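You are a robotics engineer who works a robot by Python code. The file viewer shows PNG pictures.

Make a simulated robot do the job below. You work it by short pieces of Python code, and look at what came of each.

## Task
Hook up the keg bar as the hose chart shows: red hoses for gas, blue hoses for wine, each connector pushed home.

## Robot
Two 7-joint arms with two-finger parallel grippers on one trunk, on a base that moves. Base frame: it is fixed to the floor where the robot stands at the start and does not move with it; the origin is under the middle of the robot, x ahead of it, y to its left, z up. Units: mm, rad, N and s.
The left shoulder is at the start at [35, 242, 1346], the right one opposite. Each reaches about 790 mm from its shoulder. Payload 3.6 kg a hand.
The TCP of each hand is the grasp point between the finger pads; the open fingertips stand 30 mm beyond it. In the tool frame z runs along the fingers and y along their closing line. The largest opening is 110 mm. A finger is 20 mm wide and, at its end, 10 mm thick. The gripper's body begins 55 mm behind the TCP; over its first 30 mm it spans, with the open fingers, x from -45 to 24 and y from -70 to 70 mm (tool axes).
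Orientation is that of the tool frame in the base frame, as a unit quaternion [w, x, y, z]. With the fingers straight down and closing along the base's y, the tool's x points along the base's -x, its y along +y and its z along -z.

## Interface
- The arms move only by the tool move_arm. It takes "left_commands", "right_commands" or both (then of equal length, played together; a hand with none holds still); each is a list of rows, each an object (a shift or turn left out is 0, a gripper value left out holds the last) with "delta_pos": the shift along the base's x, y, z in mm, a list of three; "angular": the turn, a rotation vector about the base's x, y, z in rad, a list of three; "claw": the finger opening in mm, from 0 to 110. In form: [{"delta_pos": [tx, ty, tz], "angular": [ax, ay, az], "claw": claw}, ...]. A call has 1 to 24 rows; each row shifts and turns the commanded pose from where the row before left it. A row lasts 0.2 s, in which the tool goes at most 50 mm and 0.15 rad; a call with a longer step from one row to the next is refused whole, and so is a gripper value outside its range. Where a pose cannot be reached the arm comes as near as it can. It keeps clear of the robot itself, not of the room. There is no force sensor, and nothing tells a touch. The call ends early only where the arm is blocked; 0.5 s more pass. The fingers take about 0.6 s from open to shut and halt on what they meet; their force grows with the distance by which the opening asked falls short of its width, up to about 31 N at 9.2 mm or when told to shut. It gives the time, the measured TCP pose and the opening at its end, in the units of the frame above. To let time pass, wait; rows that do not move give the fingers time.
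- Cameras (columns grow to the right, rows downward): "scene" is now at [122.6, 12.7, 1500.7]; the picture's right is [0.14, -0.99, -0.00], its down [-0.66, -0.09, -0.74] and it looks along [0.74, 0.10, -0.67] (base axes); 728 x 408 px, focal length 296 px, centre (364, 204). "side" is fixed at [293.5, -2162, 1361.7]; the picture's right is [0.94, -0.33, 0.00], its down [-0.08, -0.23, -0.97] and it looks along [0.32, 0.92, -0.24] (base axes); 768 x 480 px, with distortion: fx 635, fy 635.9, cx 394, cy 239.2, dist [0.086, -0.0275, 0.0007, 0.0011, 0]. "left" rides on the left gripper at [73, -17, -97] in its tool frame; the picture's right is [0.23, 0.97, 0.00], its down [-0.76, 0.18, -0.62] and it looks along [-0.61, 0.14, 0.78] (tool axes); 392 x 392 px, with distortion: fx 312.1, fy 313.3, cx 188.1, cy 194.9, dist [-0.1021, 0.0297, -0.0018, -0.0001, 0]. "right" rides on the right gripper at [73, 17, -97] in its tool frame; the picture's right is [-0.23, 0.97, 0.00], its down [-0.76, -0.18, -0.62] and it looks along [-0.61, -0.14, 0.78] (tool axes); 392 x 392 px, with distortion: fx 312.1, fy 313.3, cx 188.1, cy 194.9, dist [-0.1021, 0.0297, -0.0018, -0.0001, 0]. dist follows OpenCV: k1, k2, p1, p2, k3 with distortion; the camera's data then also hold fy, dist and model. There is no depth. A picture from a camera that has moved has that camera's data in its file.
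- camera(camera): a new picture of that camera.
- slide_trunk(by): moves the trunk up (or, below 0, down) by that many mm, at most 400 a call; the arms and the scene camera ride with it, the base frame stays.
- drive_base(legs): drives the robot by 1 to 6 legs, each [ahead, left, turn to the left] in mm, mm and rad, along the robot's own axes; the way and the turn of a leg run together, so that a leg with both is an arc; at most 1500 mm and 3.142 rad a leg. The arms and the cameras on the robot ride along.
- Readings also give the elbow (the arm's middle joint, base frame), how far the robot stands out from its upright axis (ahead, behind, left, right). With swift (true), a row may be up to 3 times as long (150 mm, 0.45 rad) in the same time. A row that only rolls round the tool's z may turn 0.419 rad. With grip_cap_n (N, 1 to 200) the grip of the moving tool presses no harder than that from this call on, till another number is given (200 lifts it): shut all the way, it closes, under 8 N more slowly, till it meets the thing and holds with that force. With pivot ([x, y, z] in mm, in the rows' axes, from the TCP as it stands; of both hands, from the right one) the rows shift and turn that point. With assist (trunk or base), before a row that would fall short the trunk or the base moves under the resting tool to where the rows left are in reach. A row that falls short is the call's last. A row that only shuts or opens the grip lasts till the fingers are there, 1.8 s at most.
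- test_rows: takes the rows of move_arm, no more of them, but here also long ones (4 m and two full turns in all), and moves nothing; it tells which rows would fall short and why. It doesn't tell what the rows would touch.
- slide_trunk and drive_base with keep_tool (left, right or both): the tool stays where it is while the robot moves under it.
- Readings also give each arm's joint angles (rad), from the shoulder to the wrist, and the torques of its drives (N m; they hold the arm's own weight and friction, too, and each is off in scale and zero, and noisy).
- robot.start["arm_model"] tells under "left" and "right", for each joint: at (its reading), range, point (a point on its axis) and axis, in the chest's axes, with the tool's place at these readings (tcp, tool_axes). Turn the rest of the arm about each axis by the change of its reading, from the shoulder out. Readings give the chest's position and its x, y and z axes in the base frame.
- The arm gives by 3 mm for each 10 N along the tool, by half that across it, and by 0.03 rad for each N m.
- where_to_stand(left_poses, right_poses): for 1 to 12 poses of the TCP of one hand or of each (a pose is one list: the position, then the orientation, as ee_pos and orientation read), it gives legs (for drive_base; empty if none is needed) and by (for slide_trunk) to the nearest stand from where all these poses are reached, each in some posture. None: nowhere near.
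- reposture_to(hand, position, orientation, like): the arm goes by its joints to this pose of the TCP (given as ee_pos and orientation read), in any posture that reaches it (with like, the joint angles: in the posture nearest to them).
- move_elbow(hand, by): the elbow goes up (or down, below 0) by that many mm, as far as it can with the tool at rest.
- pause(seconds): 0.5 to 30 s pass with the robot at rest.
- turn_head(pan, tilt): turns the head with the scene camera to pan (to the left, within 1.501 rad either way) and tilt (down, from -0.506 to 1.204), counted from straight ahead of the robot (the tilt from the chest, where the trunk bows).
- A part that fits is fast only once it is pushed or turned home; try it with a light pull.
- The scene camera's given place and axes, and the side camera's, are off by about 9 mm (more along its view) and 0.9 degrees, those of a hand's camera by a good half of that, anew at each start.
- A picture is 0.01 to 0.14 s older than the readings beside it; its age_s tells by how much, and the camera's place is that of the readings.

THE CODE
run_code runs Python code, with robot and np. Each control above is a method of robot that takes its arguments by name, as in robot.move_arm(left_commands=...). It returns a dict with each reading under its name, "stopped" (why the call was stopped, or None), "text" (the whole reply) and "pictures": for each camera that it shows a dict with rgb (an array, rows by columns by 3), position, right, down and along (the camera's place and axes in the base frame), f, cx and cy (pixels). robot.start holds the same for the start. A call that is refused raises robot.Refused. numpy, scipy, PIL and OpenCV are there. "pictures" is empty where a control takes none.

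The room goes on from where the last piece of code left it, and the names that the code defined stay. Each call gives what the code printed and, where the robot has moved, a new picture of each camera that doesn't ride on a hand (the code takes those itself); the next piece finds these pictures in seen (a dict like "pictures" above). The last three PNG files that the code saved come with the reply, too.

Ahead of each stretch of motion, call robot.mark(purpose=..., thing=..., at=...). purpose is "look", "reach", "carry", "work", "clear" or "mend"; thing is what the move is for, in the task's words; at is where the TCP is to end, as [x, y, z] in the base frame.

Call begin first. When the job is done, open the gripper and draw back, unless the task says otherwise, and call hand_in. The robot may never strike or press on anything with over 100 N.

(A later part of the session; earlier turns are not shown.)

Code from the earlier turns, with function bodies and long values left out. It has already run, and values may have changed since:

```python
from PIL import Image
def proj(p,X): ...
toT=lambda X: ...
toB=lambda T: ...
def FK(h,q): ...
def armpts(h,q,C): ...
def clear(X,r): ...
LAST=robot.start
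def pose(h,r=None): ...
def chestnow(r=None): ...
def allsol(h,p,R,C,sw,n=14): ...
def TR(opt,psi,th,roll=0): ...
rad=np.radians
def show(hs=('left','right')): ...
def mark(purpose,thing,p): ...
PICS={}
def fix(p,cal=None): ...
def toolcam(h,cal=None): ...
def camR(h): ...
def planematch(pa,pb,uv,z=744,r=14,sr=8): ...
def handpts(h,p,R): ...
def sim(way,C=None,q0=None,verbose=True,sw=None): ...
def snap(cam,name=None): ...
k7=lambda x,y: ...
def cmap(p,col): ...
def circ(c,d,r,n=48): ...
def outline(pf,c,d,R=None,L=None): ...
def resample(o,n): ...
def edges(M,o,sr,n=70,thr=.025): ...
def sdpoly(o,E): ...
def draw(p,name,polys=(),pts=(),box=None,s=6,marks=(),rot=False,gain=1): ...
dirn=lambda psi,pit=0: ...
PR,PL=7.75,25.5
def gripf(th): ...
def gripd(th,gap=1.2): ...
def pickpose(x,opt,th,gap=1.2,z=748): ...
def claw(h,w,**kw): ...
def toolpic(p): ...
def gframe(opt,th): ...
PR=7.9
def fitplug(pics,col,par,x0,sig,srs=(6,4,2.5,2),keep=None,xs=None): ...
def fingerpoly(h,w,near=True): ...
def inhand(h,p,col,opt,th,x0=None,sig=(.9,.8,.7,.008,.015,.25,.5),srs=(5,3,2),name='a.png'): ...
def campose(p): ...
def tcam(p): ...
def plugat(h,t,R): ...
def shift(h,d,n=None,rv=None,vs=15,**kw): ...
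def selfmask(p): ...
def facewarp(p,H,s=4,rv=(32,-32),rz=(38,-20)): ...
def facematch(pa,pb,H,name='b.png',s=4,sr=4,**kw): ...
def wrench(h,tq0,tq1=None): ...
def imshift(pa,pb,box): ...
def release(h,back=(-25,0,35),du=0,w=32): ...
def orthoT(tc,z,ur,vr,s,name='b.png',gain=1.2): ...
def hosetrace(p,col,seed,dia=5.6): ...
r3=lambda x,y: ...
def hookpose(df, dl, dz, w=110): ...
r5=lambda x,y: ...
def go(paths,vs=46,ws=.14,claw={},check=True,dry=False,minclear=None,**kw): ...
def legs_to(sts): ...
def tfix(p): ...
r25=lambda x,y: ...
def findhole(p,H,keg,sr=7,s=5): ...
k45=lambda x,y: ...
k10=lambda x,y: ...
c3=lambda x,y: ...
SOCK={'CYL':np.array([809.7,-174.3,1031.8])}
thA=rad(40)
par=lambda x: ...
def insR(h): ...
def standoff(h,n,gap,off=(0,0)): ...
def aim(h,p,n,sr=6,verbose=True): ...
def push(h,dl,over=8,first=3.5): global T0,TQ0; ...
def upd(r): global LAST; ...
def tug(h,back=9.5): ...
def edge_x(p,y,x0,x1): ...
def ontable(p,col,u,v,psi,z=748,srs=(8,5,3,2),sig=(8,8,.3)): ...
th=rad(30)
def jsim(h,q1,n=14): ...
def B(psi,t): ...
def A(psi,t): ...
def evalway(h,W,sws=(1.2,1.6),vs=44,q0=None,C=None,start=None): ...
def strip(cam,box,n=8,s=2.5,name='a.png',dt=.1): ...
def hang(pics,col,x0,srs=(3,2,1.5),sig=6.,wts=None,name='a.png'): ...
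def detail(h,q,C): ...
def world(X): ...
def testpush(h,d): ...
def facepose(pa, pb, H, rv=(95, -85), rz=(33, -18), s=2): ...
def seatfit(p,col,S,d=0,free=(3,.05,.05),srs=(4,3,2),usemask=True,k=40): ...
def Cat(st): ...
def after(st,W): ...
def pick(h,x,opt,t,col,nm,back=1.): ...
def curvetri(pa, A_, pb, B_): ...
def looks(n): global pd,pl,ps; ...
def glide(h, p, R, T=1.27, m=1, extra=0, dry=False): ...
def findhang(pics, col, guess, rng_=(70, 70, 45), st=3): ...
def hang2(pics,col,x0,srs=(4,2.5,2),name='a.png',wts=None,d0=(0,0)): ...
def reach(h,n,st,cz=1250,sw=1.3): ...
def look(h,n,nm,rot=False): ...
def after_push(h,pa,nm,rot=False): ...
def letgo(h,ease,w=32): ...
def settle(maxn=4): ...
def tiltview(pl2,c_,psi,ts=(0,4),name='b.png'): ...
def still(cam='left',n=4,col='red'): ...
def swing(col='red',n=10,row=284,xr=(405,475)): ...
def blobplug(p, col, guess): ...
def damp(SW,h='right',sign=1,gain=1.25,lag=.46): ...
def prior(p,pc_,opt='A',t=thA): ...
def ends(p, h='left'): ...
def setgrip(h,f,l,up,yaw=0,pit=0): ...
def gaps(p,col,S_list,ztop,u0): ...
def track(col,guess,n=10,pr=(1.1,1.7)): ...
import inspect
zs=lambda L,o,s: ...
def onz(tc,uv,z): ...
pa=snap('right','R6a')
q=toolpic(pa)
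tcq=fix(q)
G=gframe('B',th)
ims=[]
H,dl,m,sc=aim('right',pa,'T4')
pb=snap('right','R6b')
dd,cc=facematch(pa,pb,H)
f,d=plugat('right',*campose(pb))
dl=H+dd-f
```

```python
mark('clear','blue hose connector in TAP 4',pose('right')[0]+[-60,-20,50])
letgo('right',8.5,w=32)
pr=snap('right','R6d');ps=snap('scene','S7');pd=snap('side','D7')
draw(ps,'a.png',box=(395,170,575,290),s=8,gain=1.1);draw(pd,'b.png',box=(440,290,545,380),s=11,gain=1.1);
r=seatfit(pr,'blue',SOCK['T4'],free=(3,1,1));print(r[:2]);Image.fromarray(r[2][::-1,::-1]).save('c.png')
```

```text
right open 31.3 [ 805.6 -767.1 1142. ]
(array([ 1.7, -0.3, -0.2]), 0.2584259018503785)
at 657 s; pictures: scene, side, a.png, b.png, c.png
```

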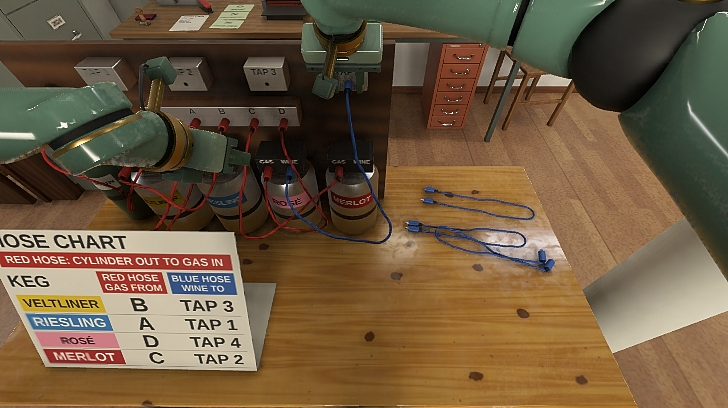

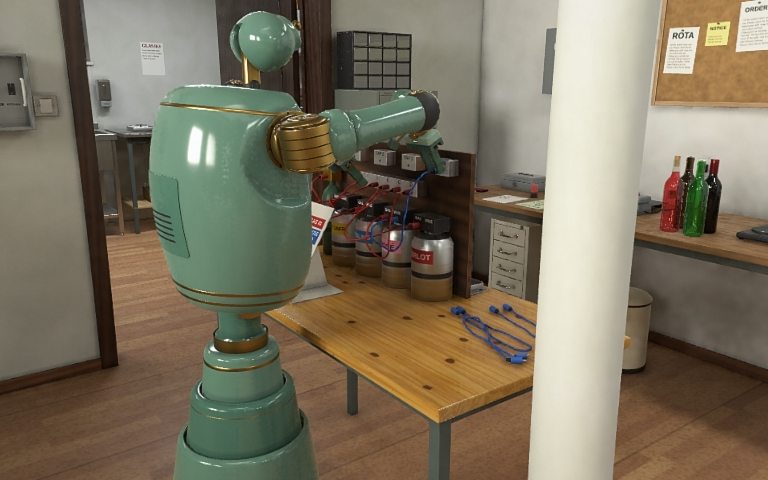

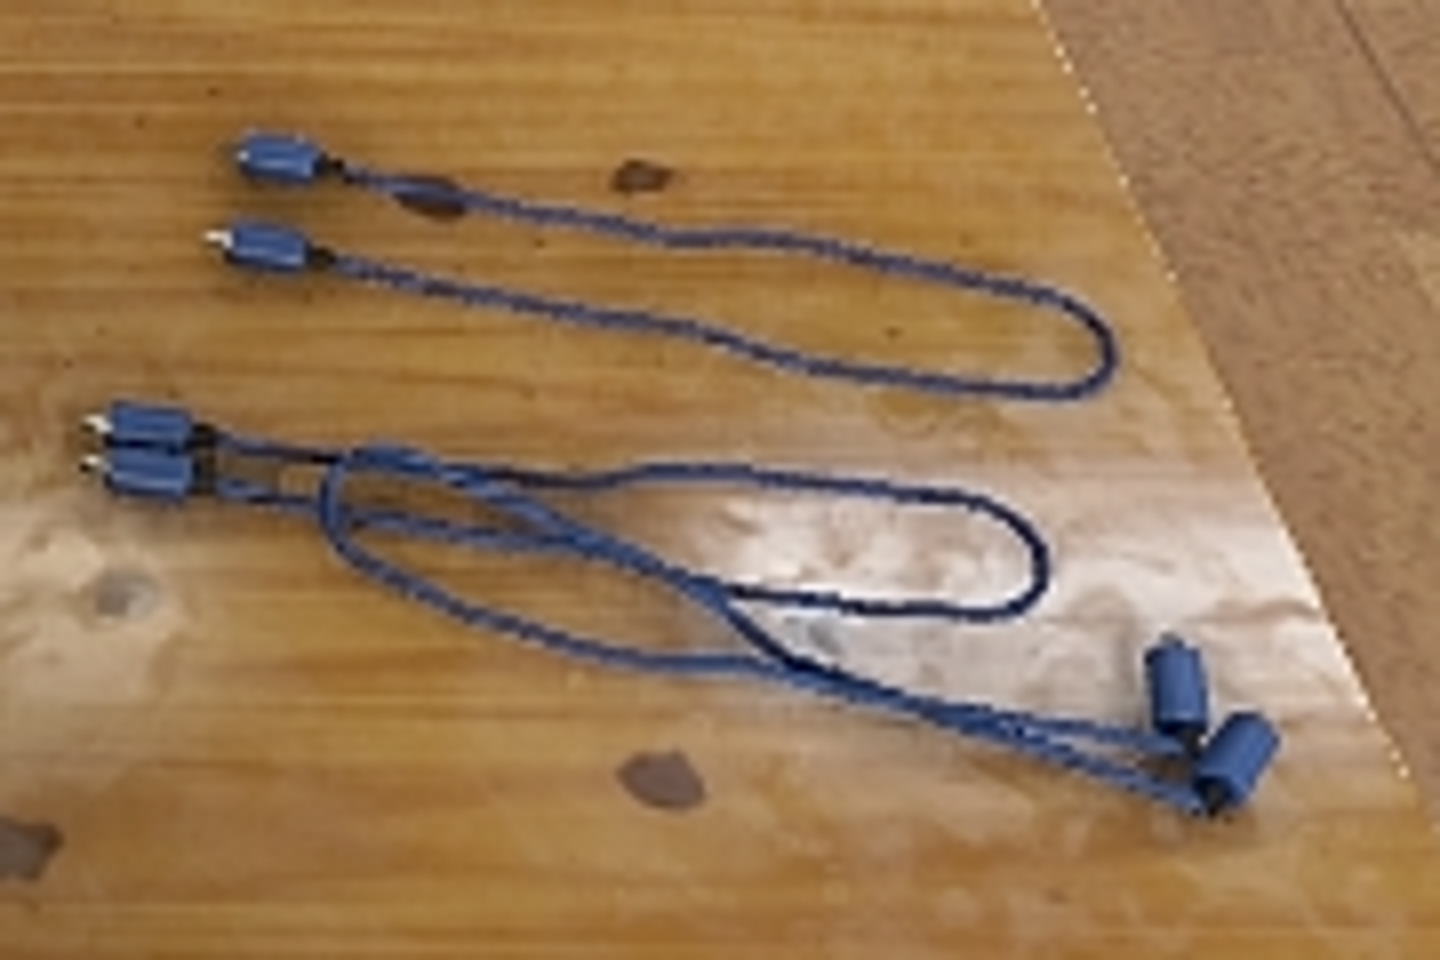

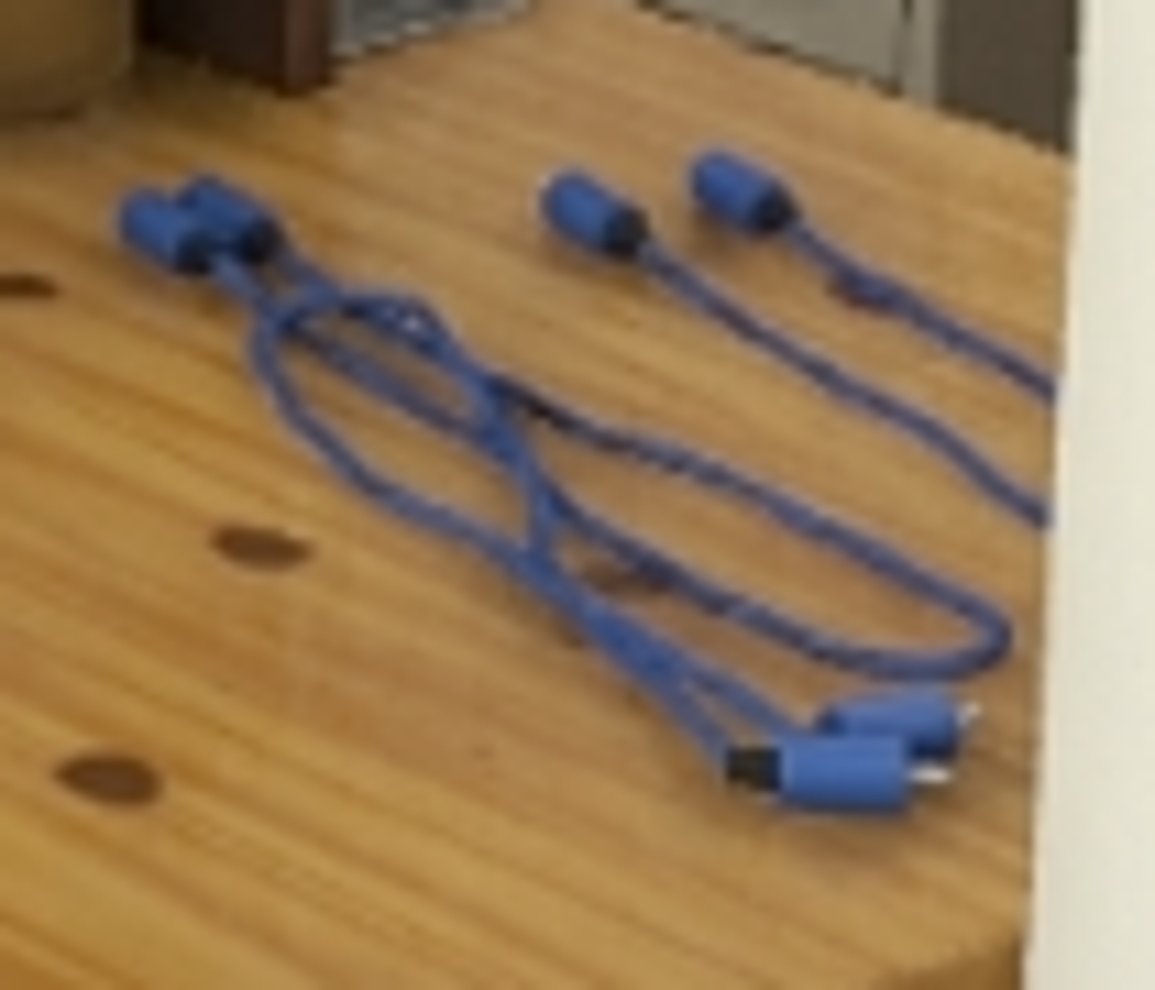

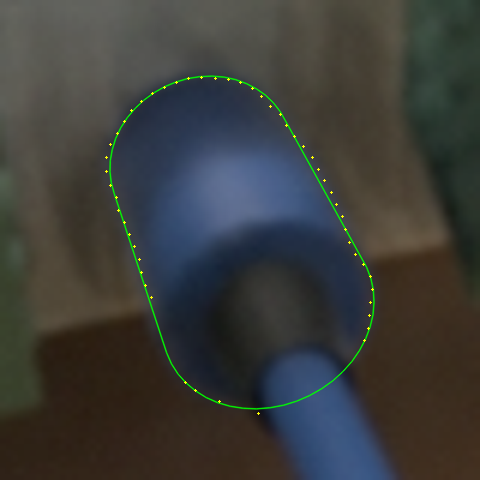

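```python
orthoT(tfix(ps),748,(620,760),(-1150,-1300),6,'a.png')
F=[];ims=[]
for pic in(ps,pd):
    O=[];EE=[]
    for g_ in[(692,-1238,rad(-20)),(664,-1246,rad(-48))]:
        x,o,E,e=ontable(pic,'blue',*g_,srs=(3,2,1.5));print(pic['cam'],x[:2],np.degrees(x[2]),e);F.append(x);O.append(o);EE.append(E)
    c=np.vstack(O).mean(0);ims.append(draw(pic,None,O,EE,(c[0]-22,c[1]-20,c[0]+22,c[1]+20),15))
Image.fromarray(np.hstack([i[:600,:660] for i in ims])).save('b.png')
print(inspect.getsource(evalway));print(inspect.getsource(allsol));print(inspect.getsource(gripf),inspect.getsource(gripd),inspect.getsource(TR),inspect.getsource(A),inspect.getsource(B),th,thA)
```

```text
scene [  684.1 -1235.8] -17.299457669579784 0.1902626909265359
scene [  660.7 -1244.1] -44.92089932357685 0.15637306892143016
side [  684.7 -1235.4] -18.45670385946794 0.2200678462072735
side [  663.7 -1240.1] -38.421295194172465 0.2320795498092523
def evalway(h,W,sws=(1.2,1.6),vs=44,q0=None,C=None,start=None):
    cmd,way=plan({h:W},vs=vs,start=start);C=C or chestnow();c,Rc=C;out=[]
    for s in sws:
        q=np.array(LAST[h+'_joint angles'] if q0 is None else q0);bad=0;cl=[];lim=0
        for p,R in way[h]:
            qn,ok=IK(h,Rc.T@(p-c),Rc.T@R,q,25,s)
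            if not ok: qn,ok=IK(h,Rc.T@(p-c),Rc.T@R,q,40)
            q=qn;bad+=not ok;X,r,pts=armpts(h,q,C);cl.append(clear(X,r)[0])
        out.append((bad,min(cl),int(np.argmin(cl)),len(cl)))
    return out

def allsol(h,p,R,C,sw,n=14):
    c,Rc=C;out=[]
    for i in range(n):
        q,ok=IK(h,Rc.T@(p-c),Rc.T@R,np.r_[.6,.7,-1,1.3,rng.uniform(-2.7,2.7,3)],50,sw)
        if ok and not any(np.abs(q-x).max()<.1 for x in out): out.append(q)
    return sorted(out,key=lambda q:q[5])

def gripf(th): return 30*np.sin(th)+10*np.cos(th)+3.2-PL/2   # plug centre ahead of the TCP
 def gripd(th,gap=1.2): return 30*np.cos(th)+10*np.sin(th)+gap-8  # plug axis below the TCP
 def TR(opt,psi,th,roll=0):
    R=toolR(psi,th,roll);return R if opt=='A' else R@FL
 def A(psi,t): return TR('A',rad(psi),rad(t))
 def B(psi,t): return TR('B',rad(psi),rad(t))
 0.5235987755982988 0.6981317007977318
at 657 s; pictures: a.png, b.png
```

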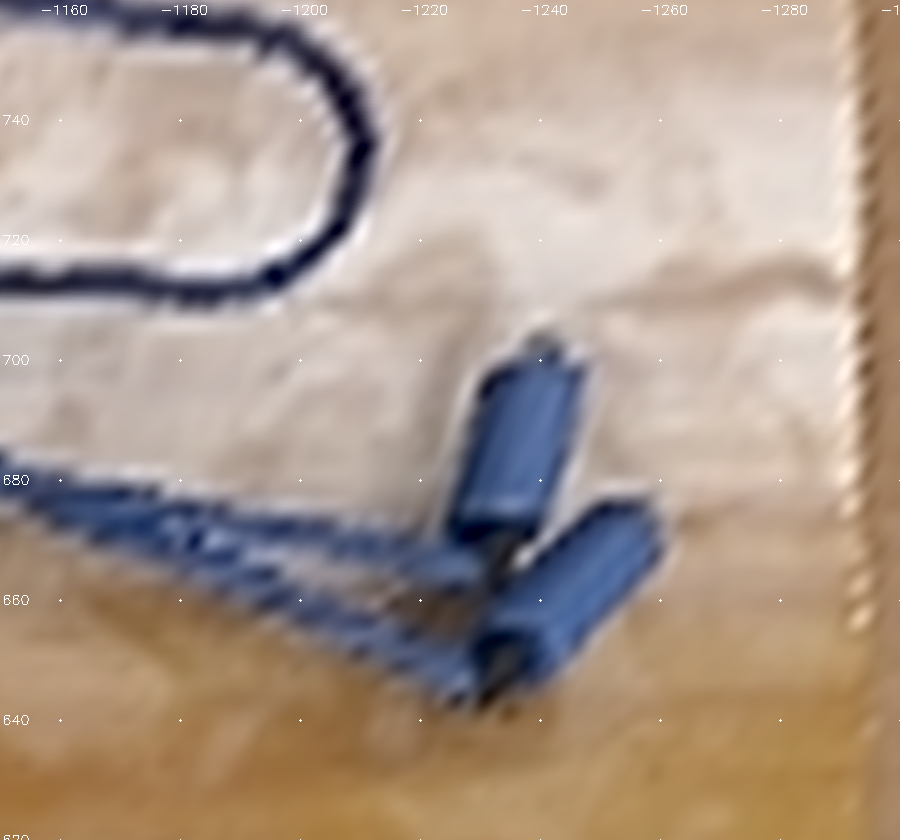

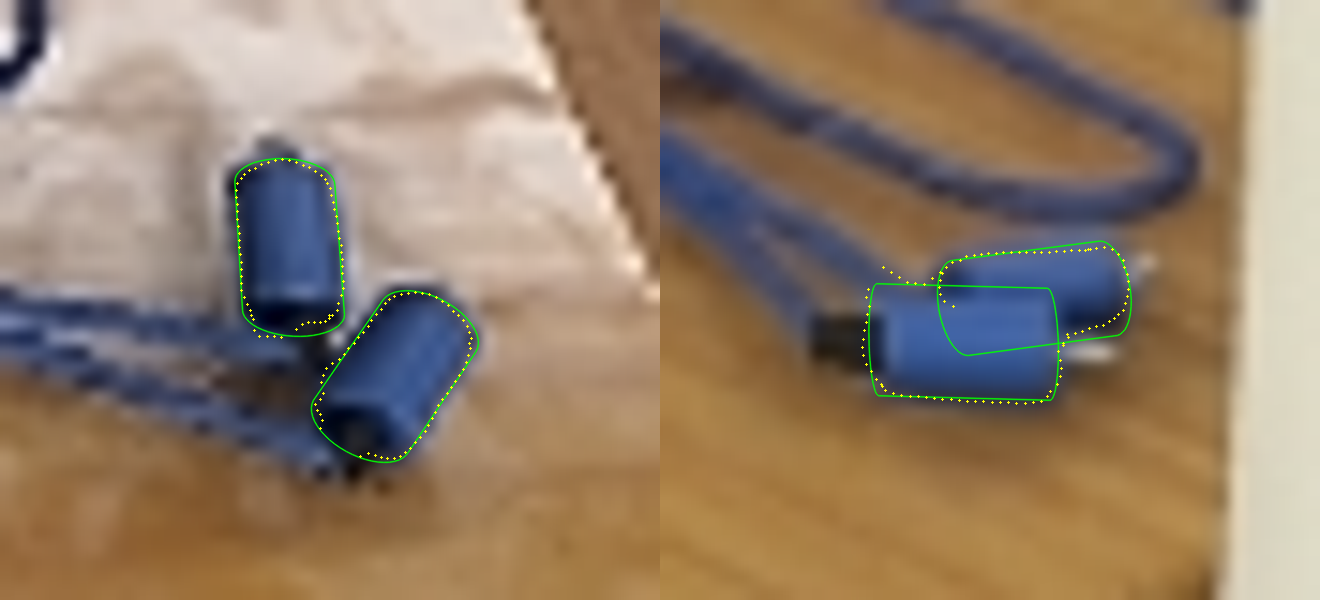

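```python
xa=np.array([684.3,-1235.6,rad(-18)])
pg,Rg=pickpose(xa,'B',th);hv=pg-Rg[:,2]*22+[0,0,26]+dirn(xa[2])*6;print(pg,hv)
p0=pose('right')[0];RB=B(0,30)
WR=[(p0+[-30,0,34],RB),((720,-850,1150),RB),((670,-1080,980),B(-8,30)),(hv+[0,20,50],Rg),(hv,Rg)]
WL=[((625,-630,1110),A(10,25)),((572,-735,1085),A(55,-5)),((560,-810,1010),B(-80,35))]
for W in({'right':WR},{'left':WL},{'right':WR,'left':WL}):
    try: go(W,dry=True)
    except Exception as e: print(e)
reach_=lambda n,st:reach('right',n,st)
print(LIM if 'LIM' in globals() else [j['range'] for j in robot.start['arm_model']['right']['joints']] if 'joints' in robot.start['arm_model']['right'] else robot.start['arm_model']['right'].keys())
```

```text
[  670.9 -1231.2   772.2] [  666.1 -1229.7   817.2]
right rows 16 bad [] clear (61, 'taps', 0) maxdq 0.22 q [0.98, 1.16, -1.55, 1.65, 0.82, -0.88, 1.55] elbow [  366.1 -1311.6  1147.4]
arm-arm 116
left rows 19 bad [] clear (90, 'gusset', 19) maxdq 0.36 q [1.32, 0.55, -1.47, 2.14, -2.32, 1.25, 2.98] elbow [ 509.5 -415.4 1148.1]
arm-arm 31
right rows 19 bad [] clear (61, 'taps', 0) maxdq 0.19 q [0.98, 1.16, -1.55, 1.65, 0.82, -0.88, 1.55] elbow [  366.1 -1311.6  1147.4]
left rows 19 bad [] clear (90, 'gusset', 19) maxdq 0.36 q [1.32, 0.55, -1.47, 2.14, -2.32, 1.25, 2.98] elbow [ 509.5 -415.4 1148.1]
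arm-arm 93
dict_keys(['at', 'range', 'point', 'axis', 'slides', 'tcp', 'tool_axes'])
at 657 s; pictures: scene, side
```

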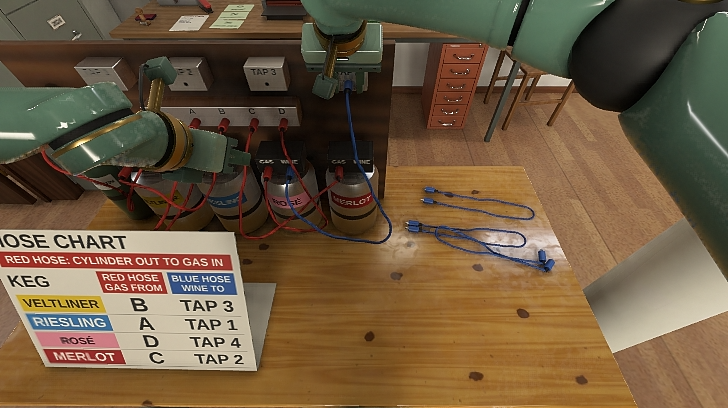

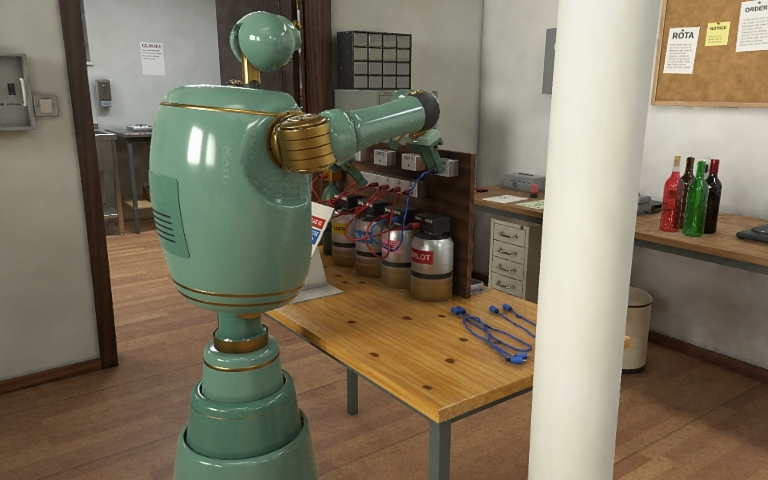

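```python
mark('reach','second blue hose connector',pg)
go({'right':WR},claw={'right':30})
pr=snap('right','R7a');ps=snap('scene','S7a');pd=snap('side','D7a')
O=[];EE=[];XX=[]
for g_ in[xa,(661,-1244,rad(-45))]:
    x,o,E,e=ontable(pr,'blue',*g_,srs=(6,4,3,2),sig=(3,3,.1));print(x[:2],np.degrees(x[2]),e,len(E));O.append(o);EE.append(E);XX.append(x)
c=np.vstack(O).mean(0);draw(pr,'a.png',O,EE,(c[0]-80,c[1]-70,c[0]+80,c[1]+70),6,rot=True,gain=1.2);draw(pr,'b.png',s=2,rot=True);show()
```

```text
right rows 16 bad [] clear (61, 'taps', 0) maxdq 0.22 q [0.98, 1.16, -1.55, 1.65, 0.82, -0.88, 1.55] elbow [  366.1 -1311.6  1147.4]
arm-arm 116
right at [  666.6 -1230.8   818.9] err [ 0.5 -1.2  1.7] rot err [0.4 0.1 0.1] w 30.5
[  685.5 -1237.3] -15.333465864923054 0.2702864656187955 55
[  663.  -1245.8] -43.8536945394751 0.23601021850587384 60
t 660.5 stand [189.742, -797.785, 0.007] chest [ 227.5 -798.2 1243.9]
left [ 669.3 -582.5 1090.1] yaw of y -15.2 tilt 42.1 w 28.9 q [2.16, 1.0, -2.18, 2.29, -2.53, 1.08, 1.0] sw 1.88 elbow [ 419.3 -304.1 1317.6] (99, 'chart')
right [  666.6 -1230.8   818.9] yaw of y 162.1 tilt -29.8 w 30.5 q [1.31, 1.14, -1.98, 1.66, 0.79, -0.78, 1.71] sw 1.98 elbow [  392.9 -1311.5  1178.6] (80, 'pillar')
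at 660 s; pictures: scene, side, a.png, b.png
```

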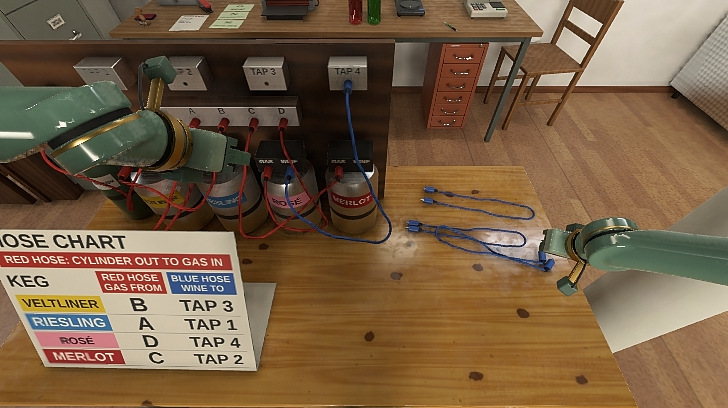

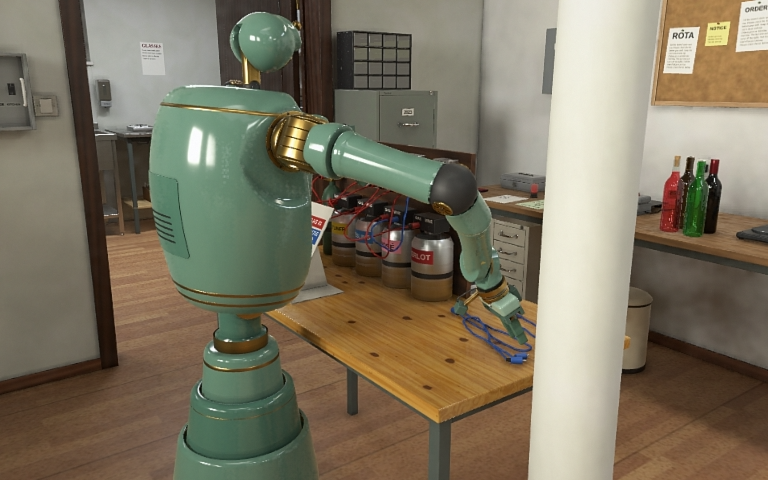

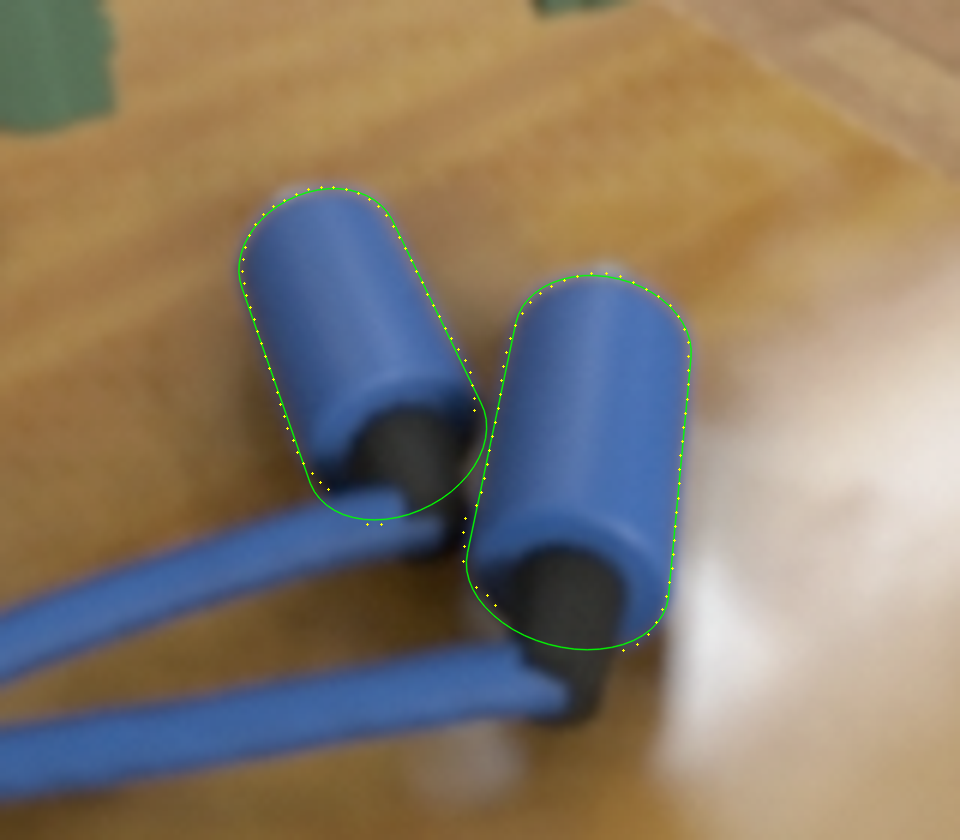

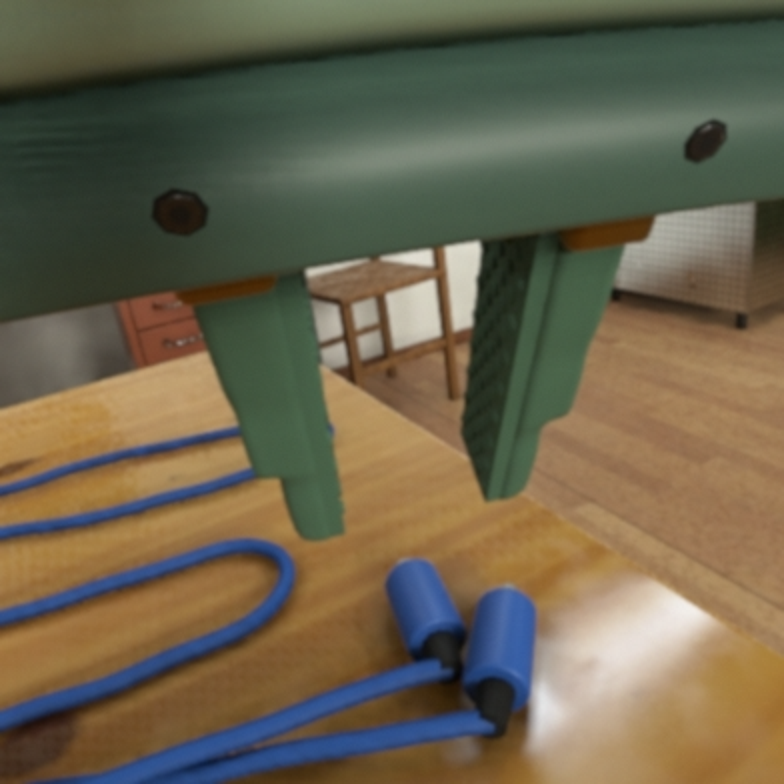

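```python
xa=XX[0];pg,Rg=pickpose(xa,'B',th,gap=1.5);d_=dirn(xa[2]);pg=pg-d_*1.5
go({'right':[(pg+d_*14+[0,0,20],Rg),(pg+d_*15,Rg)]},vs=16,claw={'right':24})
shift('right',pg-pose('right')[0]+d_*0,n=2)
pr=snap('right','R7b');x,o,E,e=ontable(pr,'blue',*xa,srs=(4,3,2),sig=(2,2,.06));print(x[:2],np.degrees(x[2]),e,len(E),'pose',pose('right')[0],'want',pickpose(x,'B',th,gap=1.5)[0]-dirn(x[2])*1.5)
c=o.mean(0);draw(pr,'a.png',[o],[E],(c[0]-80,c[1]-70,c[0]+80,c[1]+90),6,rot=True,gain=1.2);
```

```text
right rows 5 bad [] clear (63, 'table', 5) maxdq 0.06 q [1.15, 1.03, -1.87, 1.43, 0.75, -0.64, 1.58] elbow [  404.8 -1291.7  1141.8]
arm-arm 373
right at [  685.9 -1236.3   769.8] err [ 1.   0.8 -2.7] rot err [-0.1 -0.4 -0.4] w 24.2
right asked [-15.5   3.1   2.7] moved [-15.    2.5   3.2] at [  671.  -1233.8   773. ] w 24.3
[  684.8 -1237. ] -14.728832462236621 0.16378900572886482 52 pose [  671.  -1233.8   773. ] want [  669.7 -1233.    772.5]
at 663 s; pictures: scene, side, a.png
```

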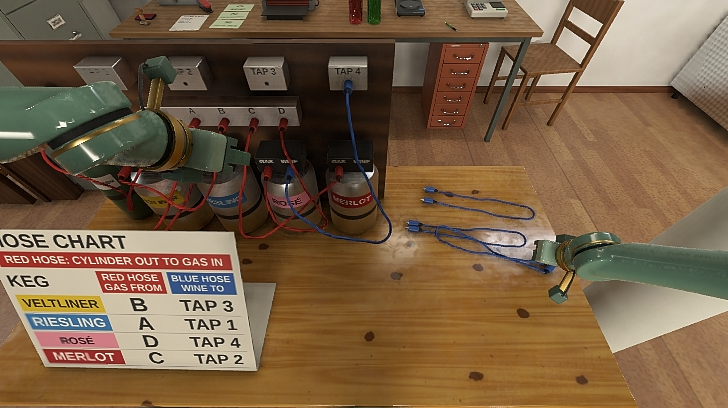

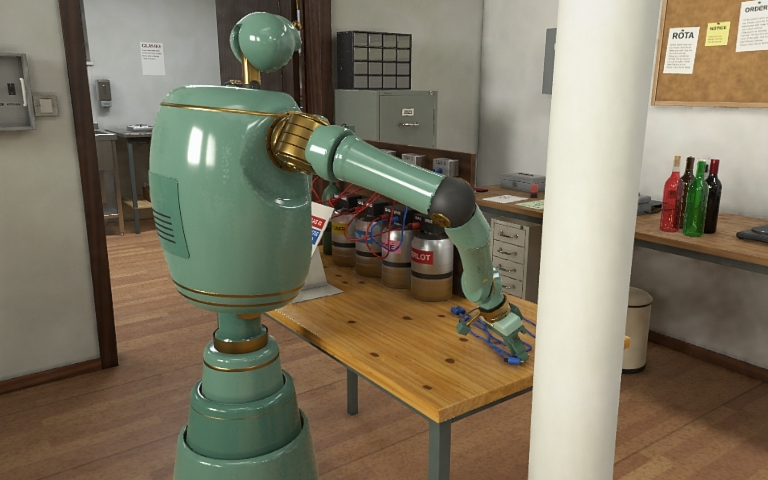

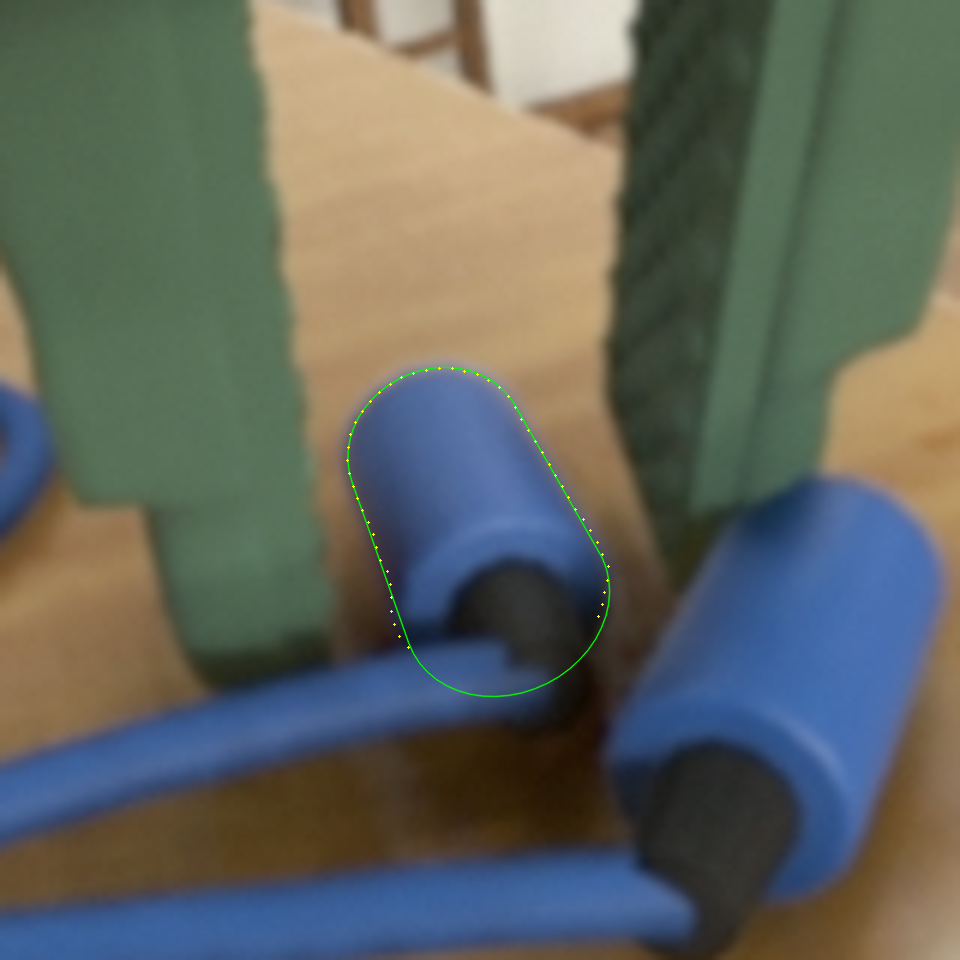

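```python
xa=x;d_=dirn(xa[2]);tgt=pickpose(xa,'B',th,gap=1.5)[0]-d_*2.6
upd(robot.move_arm(right_commands=[{'delta_pos':toB(tgt-pose('right')[0]).round(3).tolist()},{},{'claw':0}]))
print(pose('right')[0],tgt,LAST['right_gripper_width'])
p=snap('right','R7c');tt,RR_=campose(p);pr_=gframe('B',th).T@(RR_.T@(np.array([xa[0],xa[1],748])-tt));pr_[1]=0
inhand('right',p,'blue','B',th,x0=pr_);draw(p,'b.png',s=2,rot=True);
ps=snap('scene');orthoT(tfix(PICS['S7']),743,(620,930),(-880,-1300),3,'c.png');
```

```text
[  666.8 -1232.8   772.1] [  668.6 -1232.8   772.5] 14.3
right in hand f,l,up [ 17.8   0.1 -24.9] prior [ 19.    0.  -24.1] yaw,pitch [0.1 0.2] R,L [ 8.2 25.8] res 0.55 34
at 664 s; pictures: scene, side, a.png, b.png, c.png
```

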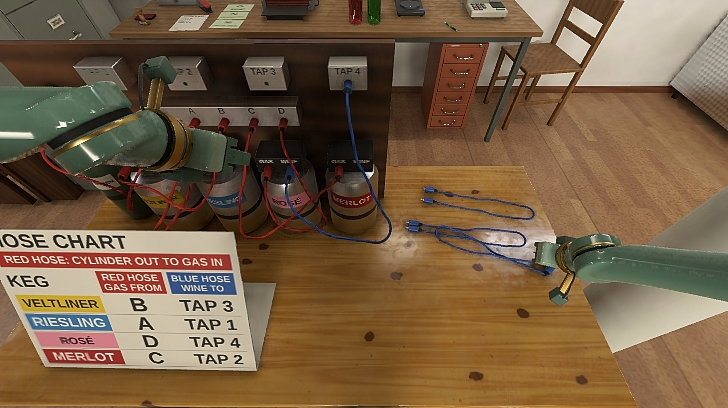

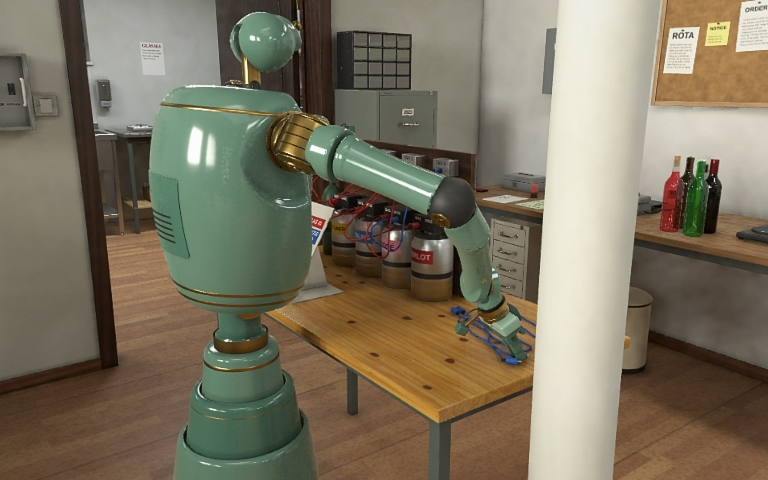

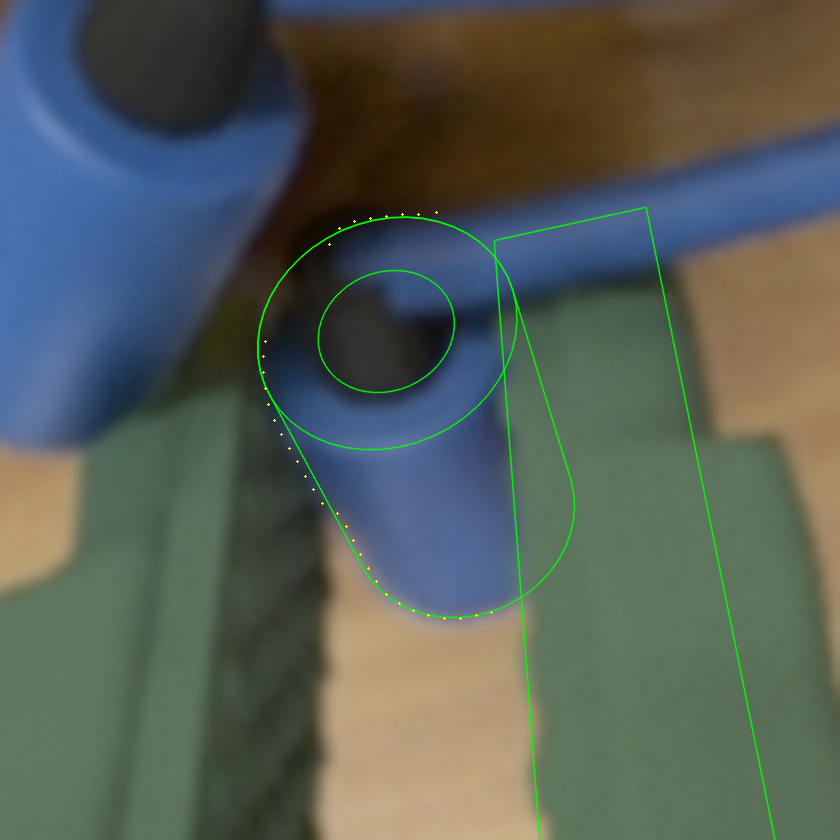

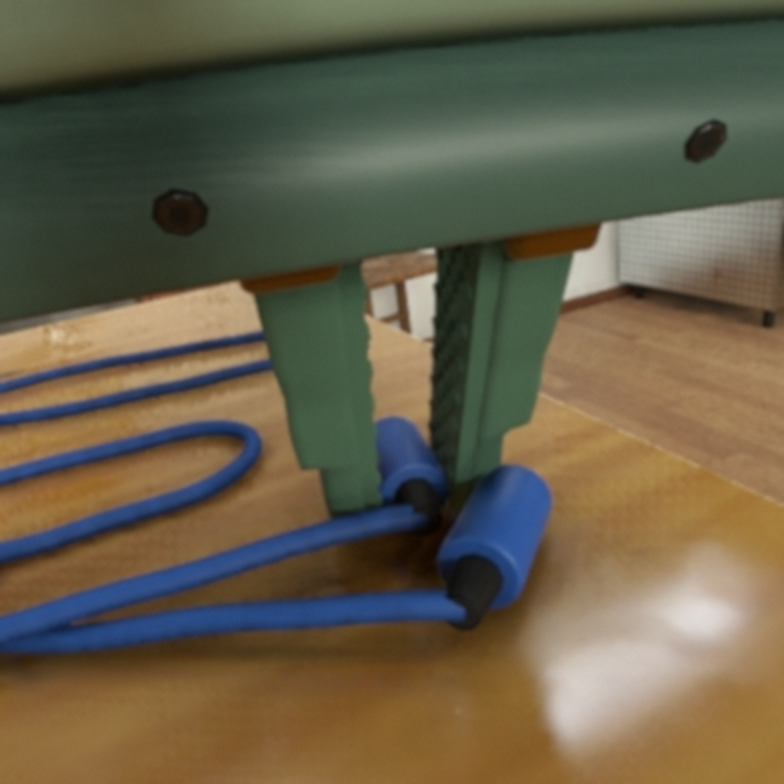

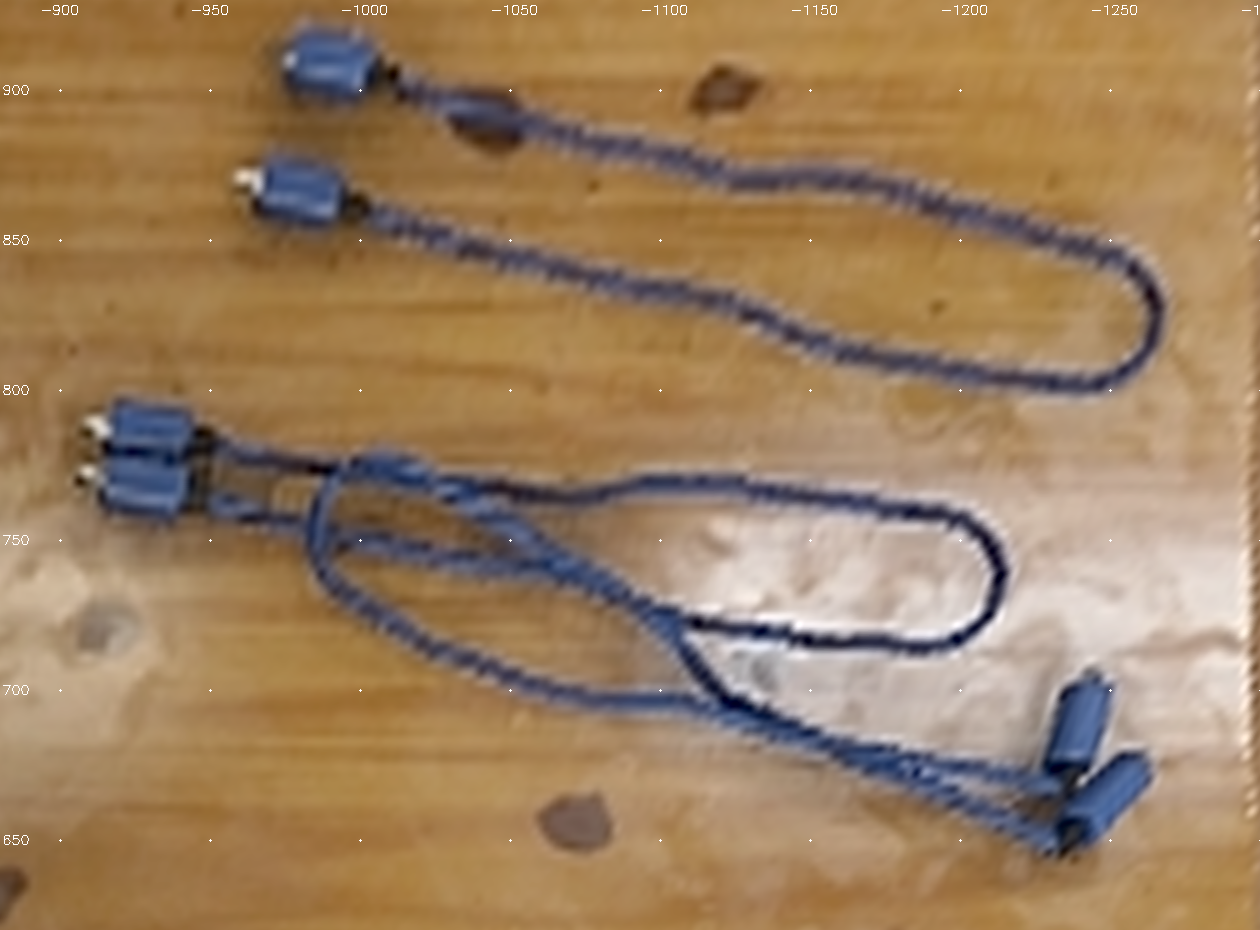

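```python
setgrip('right',18.4,0,-24.5,0,0)
p0,R0=pose('right')
mark('carry','second blue hose (lift it off the table)',(645,-985,1455))
go({'right':[(p0+[0,3,35],R0),((665,-1170,900),B(-10,35)),((660,-1090,1080),B(-5,45))]},vs=30)
ps=snap('scene');pd=snap('side');draw(ps,'a.png',box=(390,60,620,290),s=4.5,gain=1.1);draw(pd,'b.png',box=(420,170,560,390),s=4.5,gain=1.1)
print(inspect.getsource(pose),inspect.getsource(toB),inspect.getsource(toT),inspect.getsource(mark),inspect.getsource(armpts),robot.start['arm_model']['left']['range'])
```

```text
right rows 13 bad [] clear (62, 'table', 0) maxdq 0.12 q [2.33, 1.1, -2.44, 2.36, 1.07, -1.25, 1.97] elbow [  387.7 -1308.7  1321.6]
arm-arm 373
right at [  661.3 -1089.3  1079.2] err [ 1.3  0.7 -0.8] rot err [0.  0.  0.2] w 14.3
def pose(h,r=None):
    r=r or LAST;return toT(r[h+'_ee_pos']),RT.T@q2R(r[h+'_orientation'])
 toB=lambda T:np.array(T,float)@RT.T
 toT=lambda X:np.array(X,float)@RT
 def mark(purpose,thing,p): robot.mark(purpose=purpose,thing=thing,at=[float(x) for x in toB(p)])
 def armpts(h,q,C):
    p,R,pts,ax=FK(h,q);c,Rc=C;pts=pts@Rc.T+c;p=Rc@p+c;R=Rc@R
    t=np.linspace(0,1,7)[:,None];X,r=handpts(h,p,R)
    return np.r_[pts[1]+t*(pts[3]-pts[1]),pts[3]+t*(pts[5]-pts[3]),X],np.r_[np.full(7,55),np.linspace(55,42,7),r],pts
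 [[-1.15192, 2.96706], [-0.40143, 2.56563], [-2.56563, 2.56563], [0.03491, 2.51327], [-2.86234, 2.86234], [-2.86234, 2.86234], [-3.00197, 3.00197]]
at 668 s; pictures: scene, side, a.png, b.png
```

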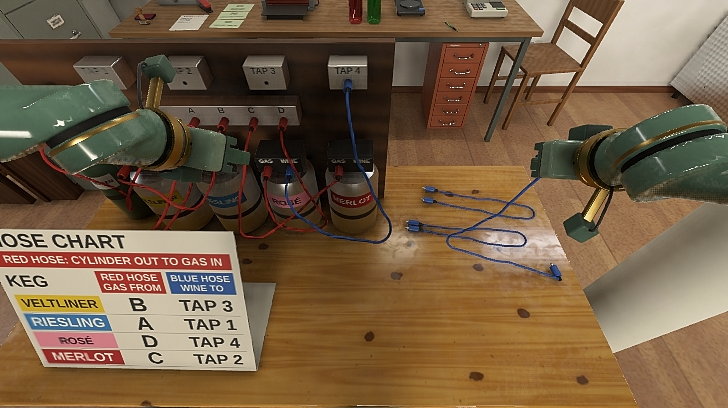

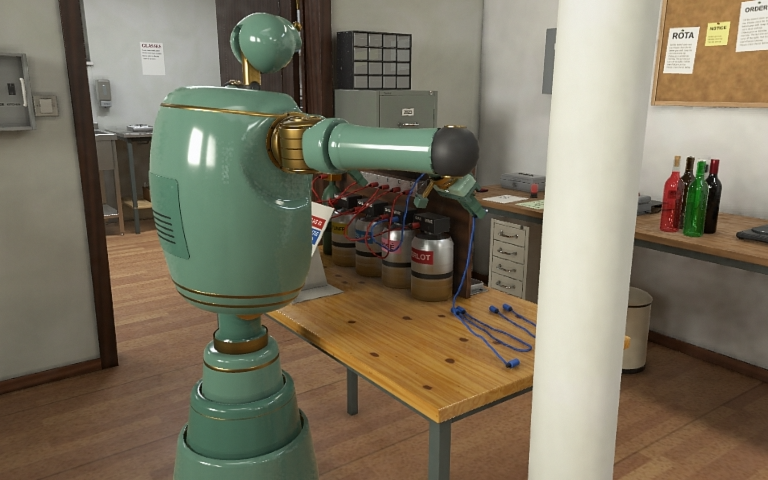

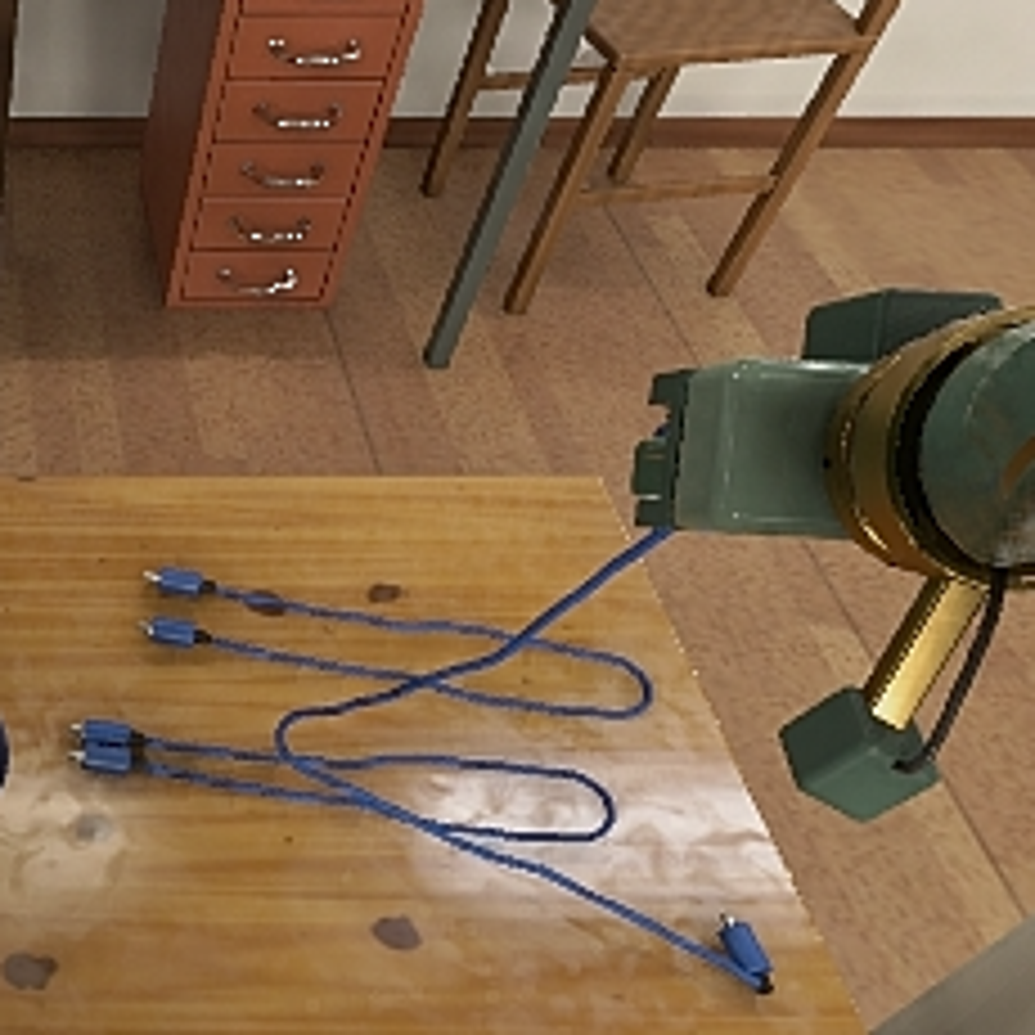

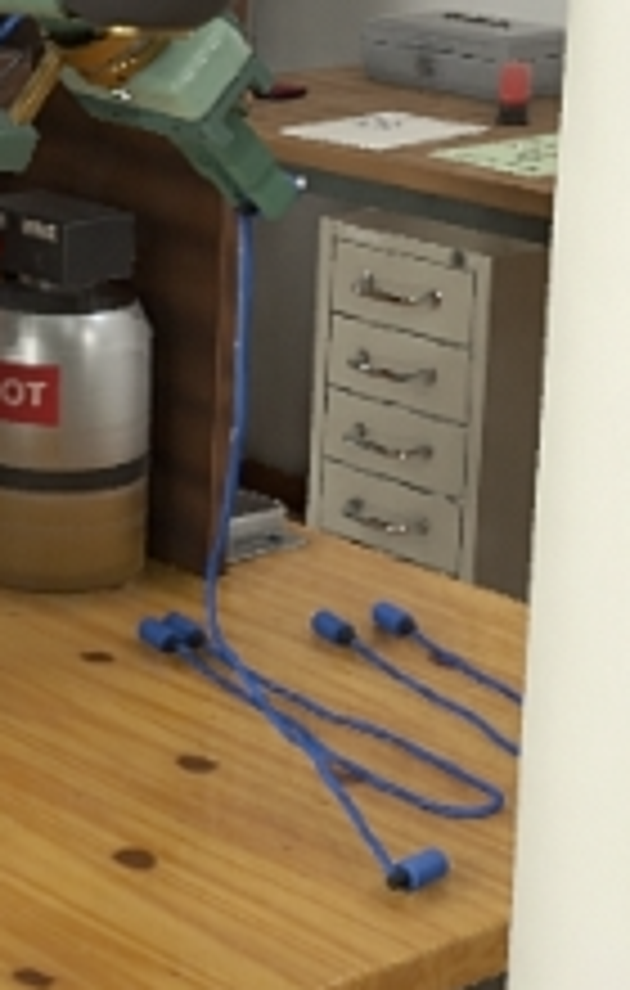

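```python
show()
C=chestnow();q0=np.array(LAST['left_joint angles']);pw,Rw=np.array([560,-810,1010.]),B(-80,35)
for sw in(1.6,1.9,2.1):
    for q1 in allsol('left',pw,Rw,C,sw,10):
        if q1[5]>0 or q1[1]>1.5: continue
        cl=[];T_=[]
        for t in np.linspace(0,1,21):
            q=q0+(q1-q0)*t;X,r,pts=armpts('left',q,C);cl.append(clear(X,r));pp=FK('left',q)[0];T_.append(C[1]@pp+C[0])
        print(sw,q1.round(2).tolist(),min(cl),np.array(T_)[::4].round().tolist())
WR=[((655,-1075,1200),B(-2,52)),((650,-1045,1335),B(0,58)),((645,-985,1455),B(0,60))]
go({'right':WR},vs=18,dry=True)
```

```text
t 667.1 stand [189.742, -797.785, 0.007] chest [ 228.  -797.7 1242. ]
left [ 669.3 -582.4 1089.9] yaw of y -15.2 tilt 42.1 w 28.9 q [2.17, 1.01, -2.18, 2.29, -2.52, 1.08, 1.0] sw 1.88 elbow [ 417.7 -304.8 1315.3] (100, 'chart')
right [  661.3 -1089.3  1079.2] yaw of y 175.2 tilt -45.0 w 14.3 q [1.75, 1.24, -1.76, 2.37, 1.16, -1.48, 1.82] sw 1.63 elbow [  379.  -1323.5  1242.8] (114, 'pillar')
1.6 [1.52, 0.55, -1.67, 2.15, 1.49, -1.05, 0.55] (70, 'chart') [[670.0, -582.0, 1090.0], [590.0, -696.0, 1073.0], [564.0, -782.0, 1125.0], [605.0, -819.0, 1149.0], [629.0, -821.0, 1090.0], [560.0, -810.0, 1010.0]]
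1.9 [1.8, 0.49, -1.97, 2.15, 1.43, -0.75, 0.59] (68, 'chart') [[670.0, -582.0, 1090.0], [589.0, -681.0, 1065.0], [553.0, -765.0, 1102.0], [578.0, -814.0, 1125.0], [604.0, -825.0, 1083.0], [560.0, -810.0, 1010.0]]
2.1 [1.97, 0.41, -2.15, 2.15, 1.36, -0.55, 0.65] (68, 'chart') [[670.0, -582.0, 1090.0], [589.0, -673.0, 1059.0], [544.0, -754.0, 1087.0], [558.0, -808.0, 1108.0], [584.0, -826.0, 1076.0], [560.0, -810.0, 1010.0]]
right rows 23 bad [] clear (114, 'pillar', 0) maxdq 0.08 q [2.42, 0.76, -1.35, 1.93, 2.06, -2.04, 1.82] elbow [  424.1 -1233.4  1412.4]
arm-arm 369
at 669 s; pictures: scene, side
```

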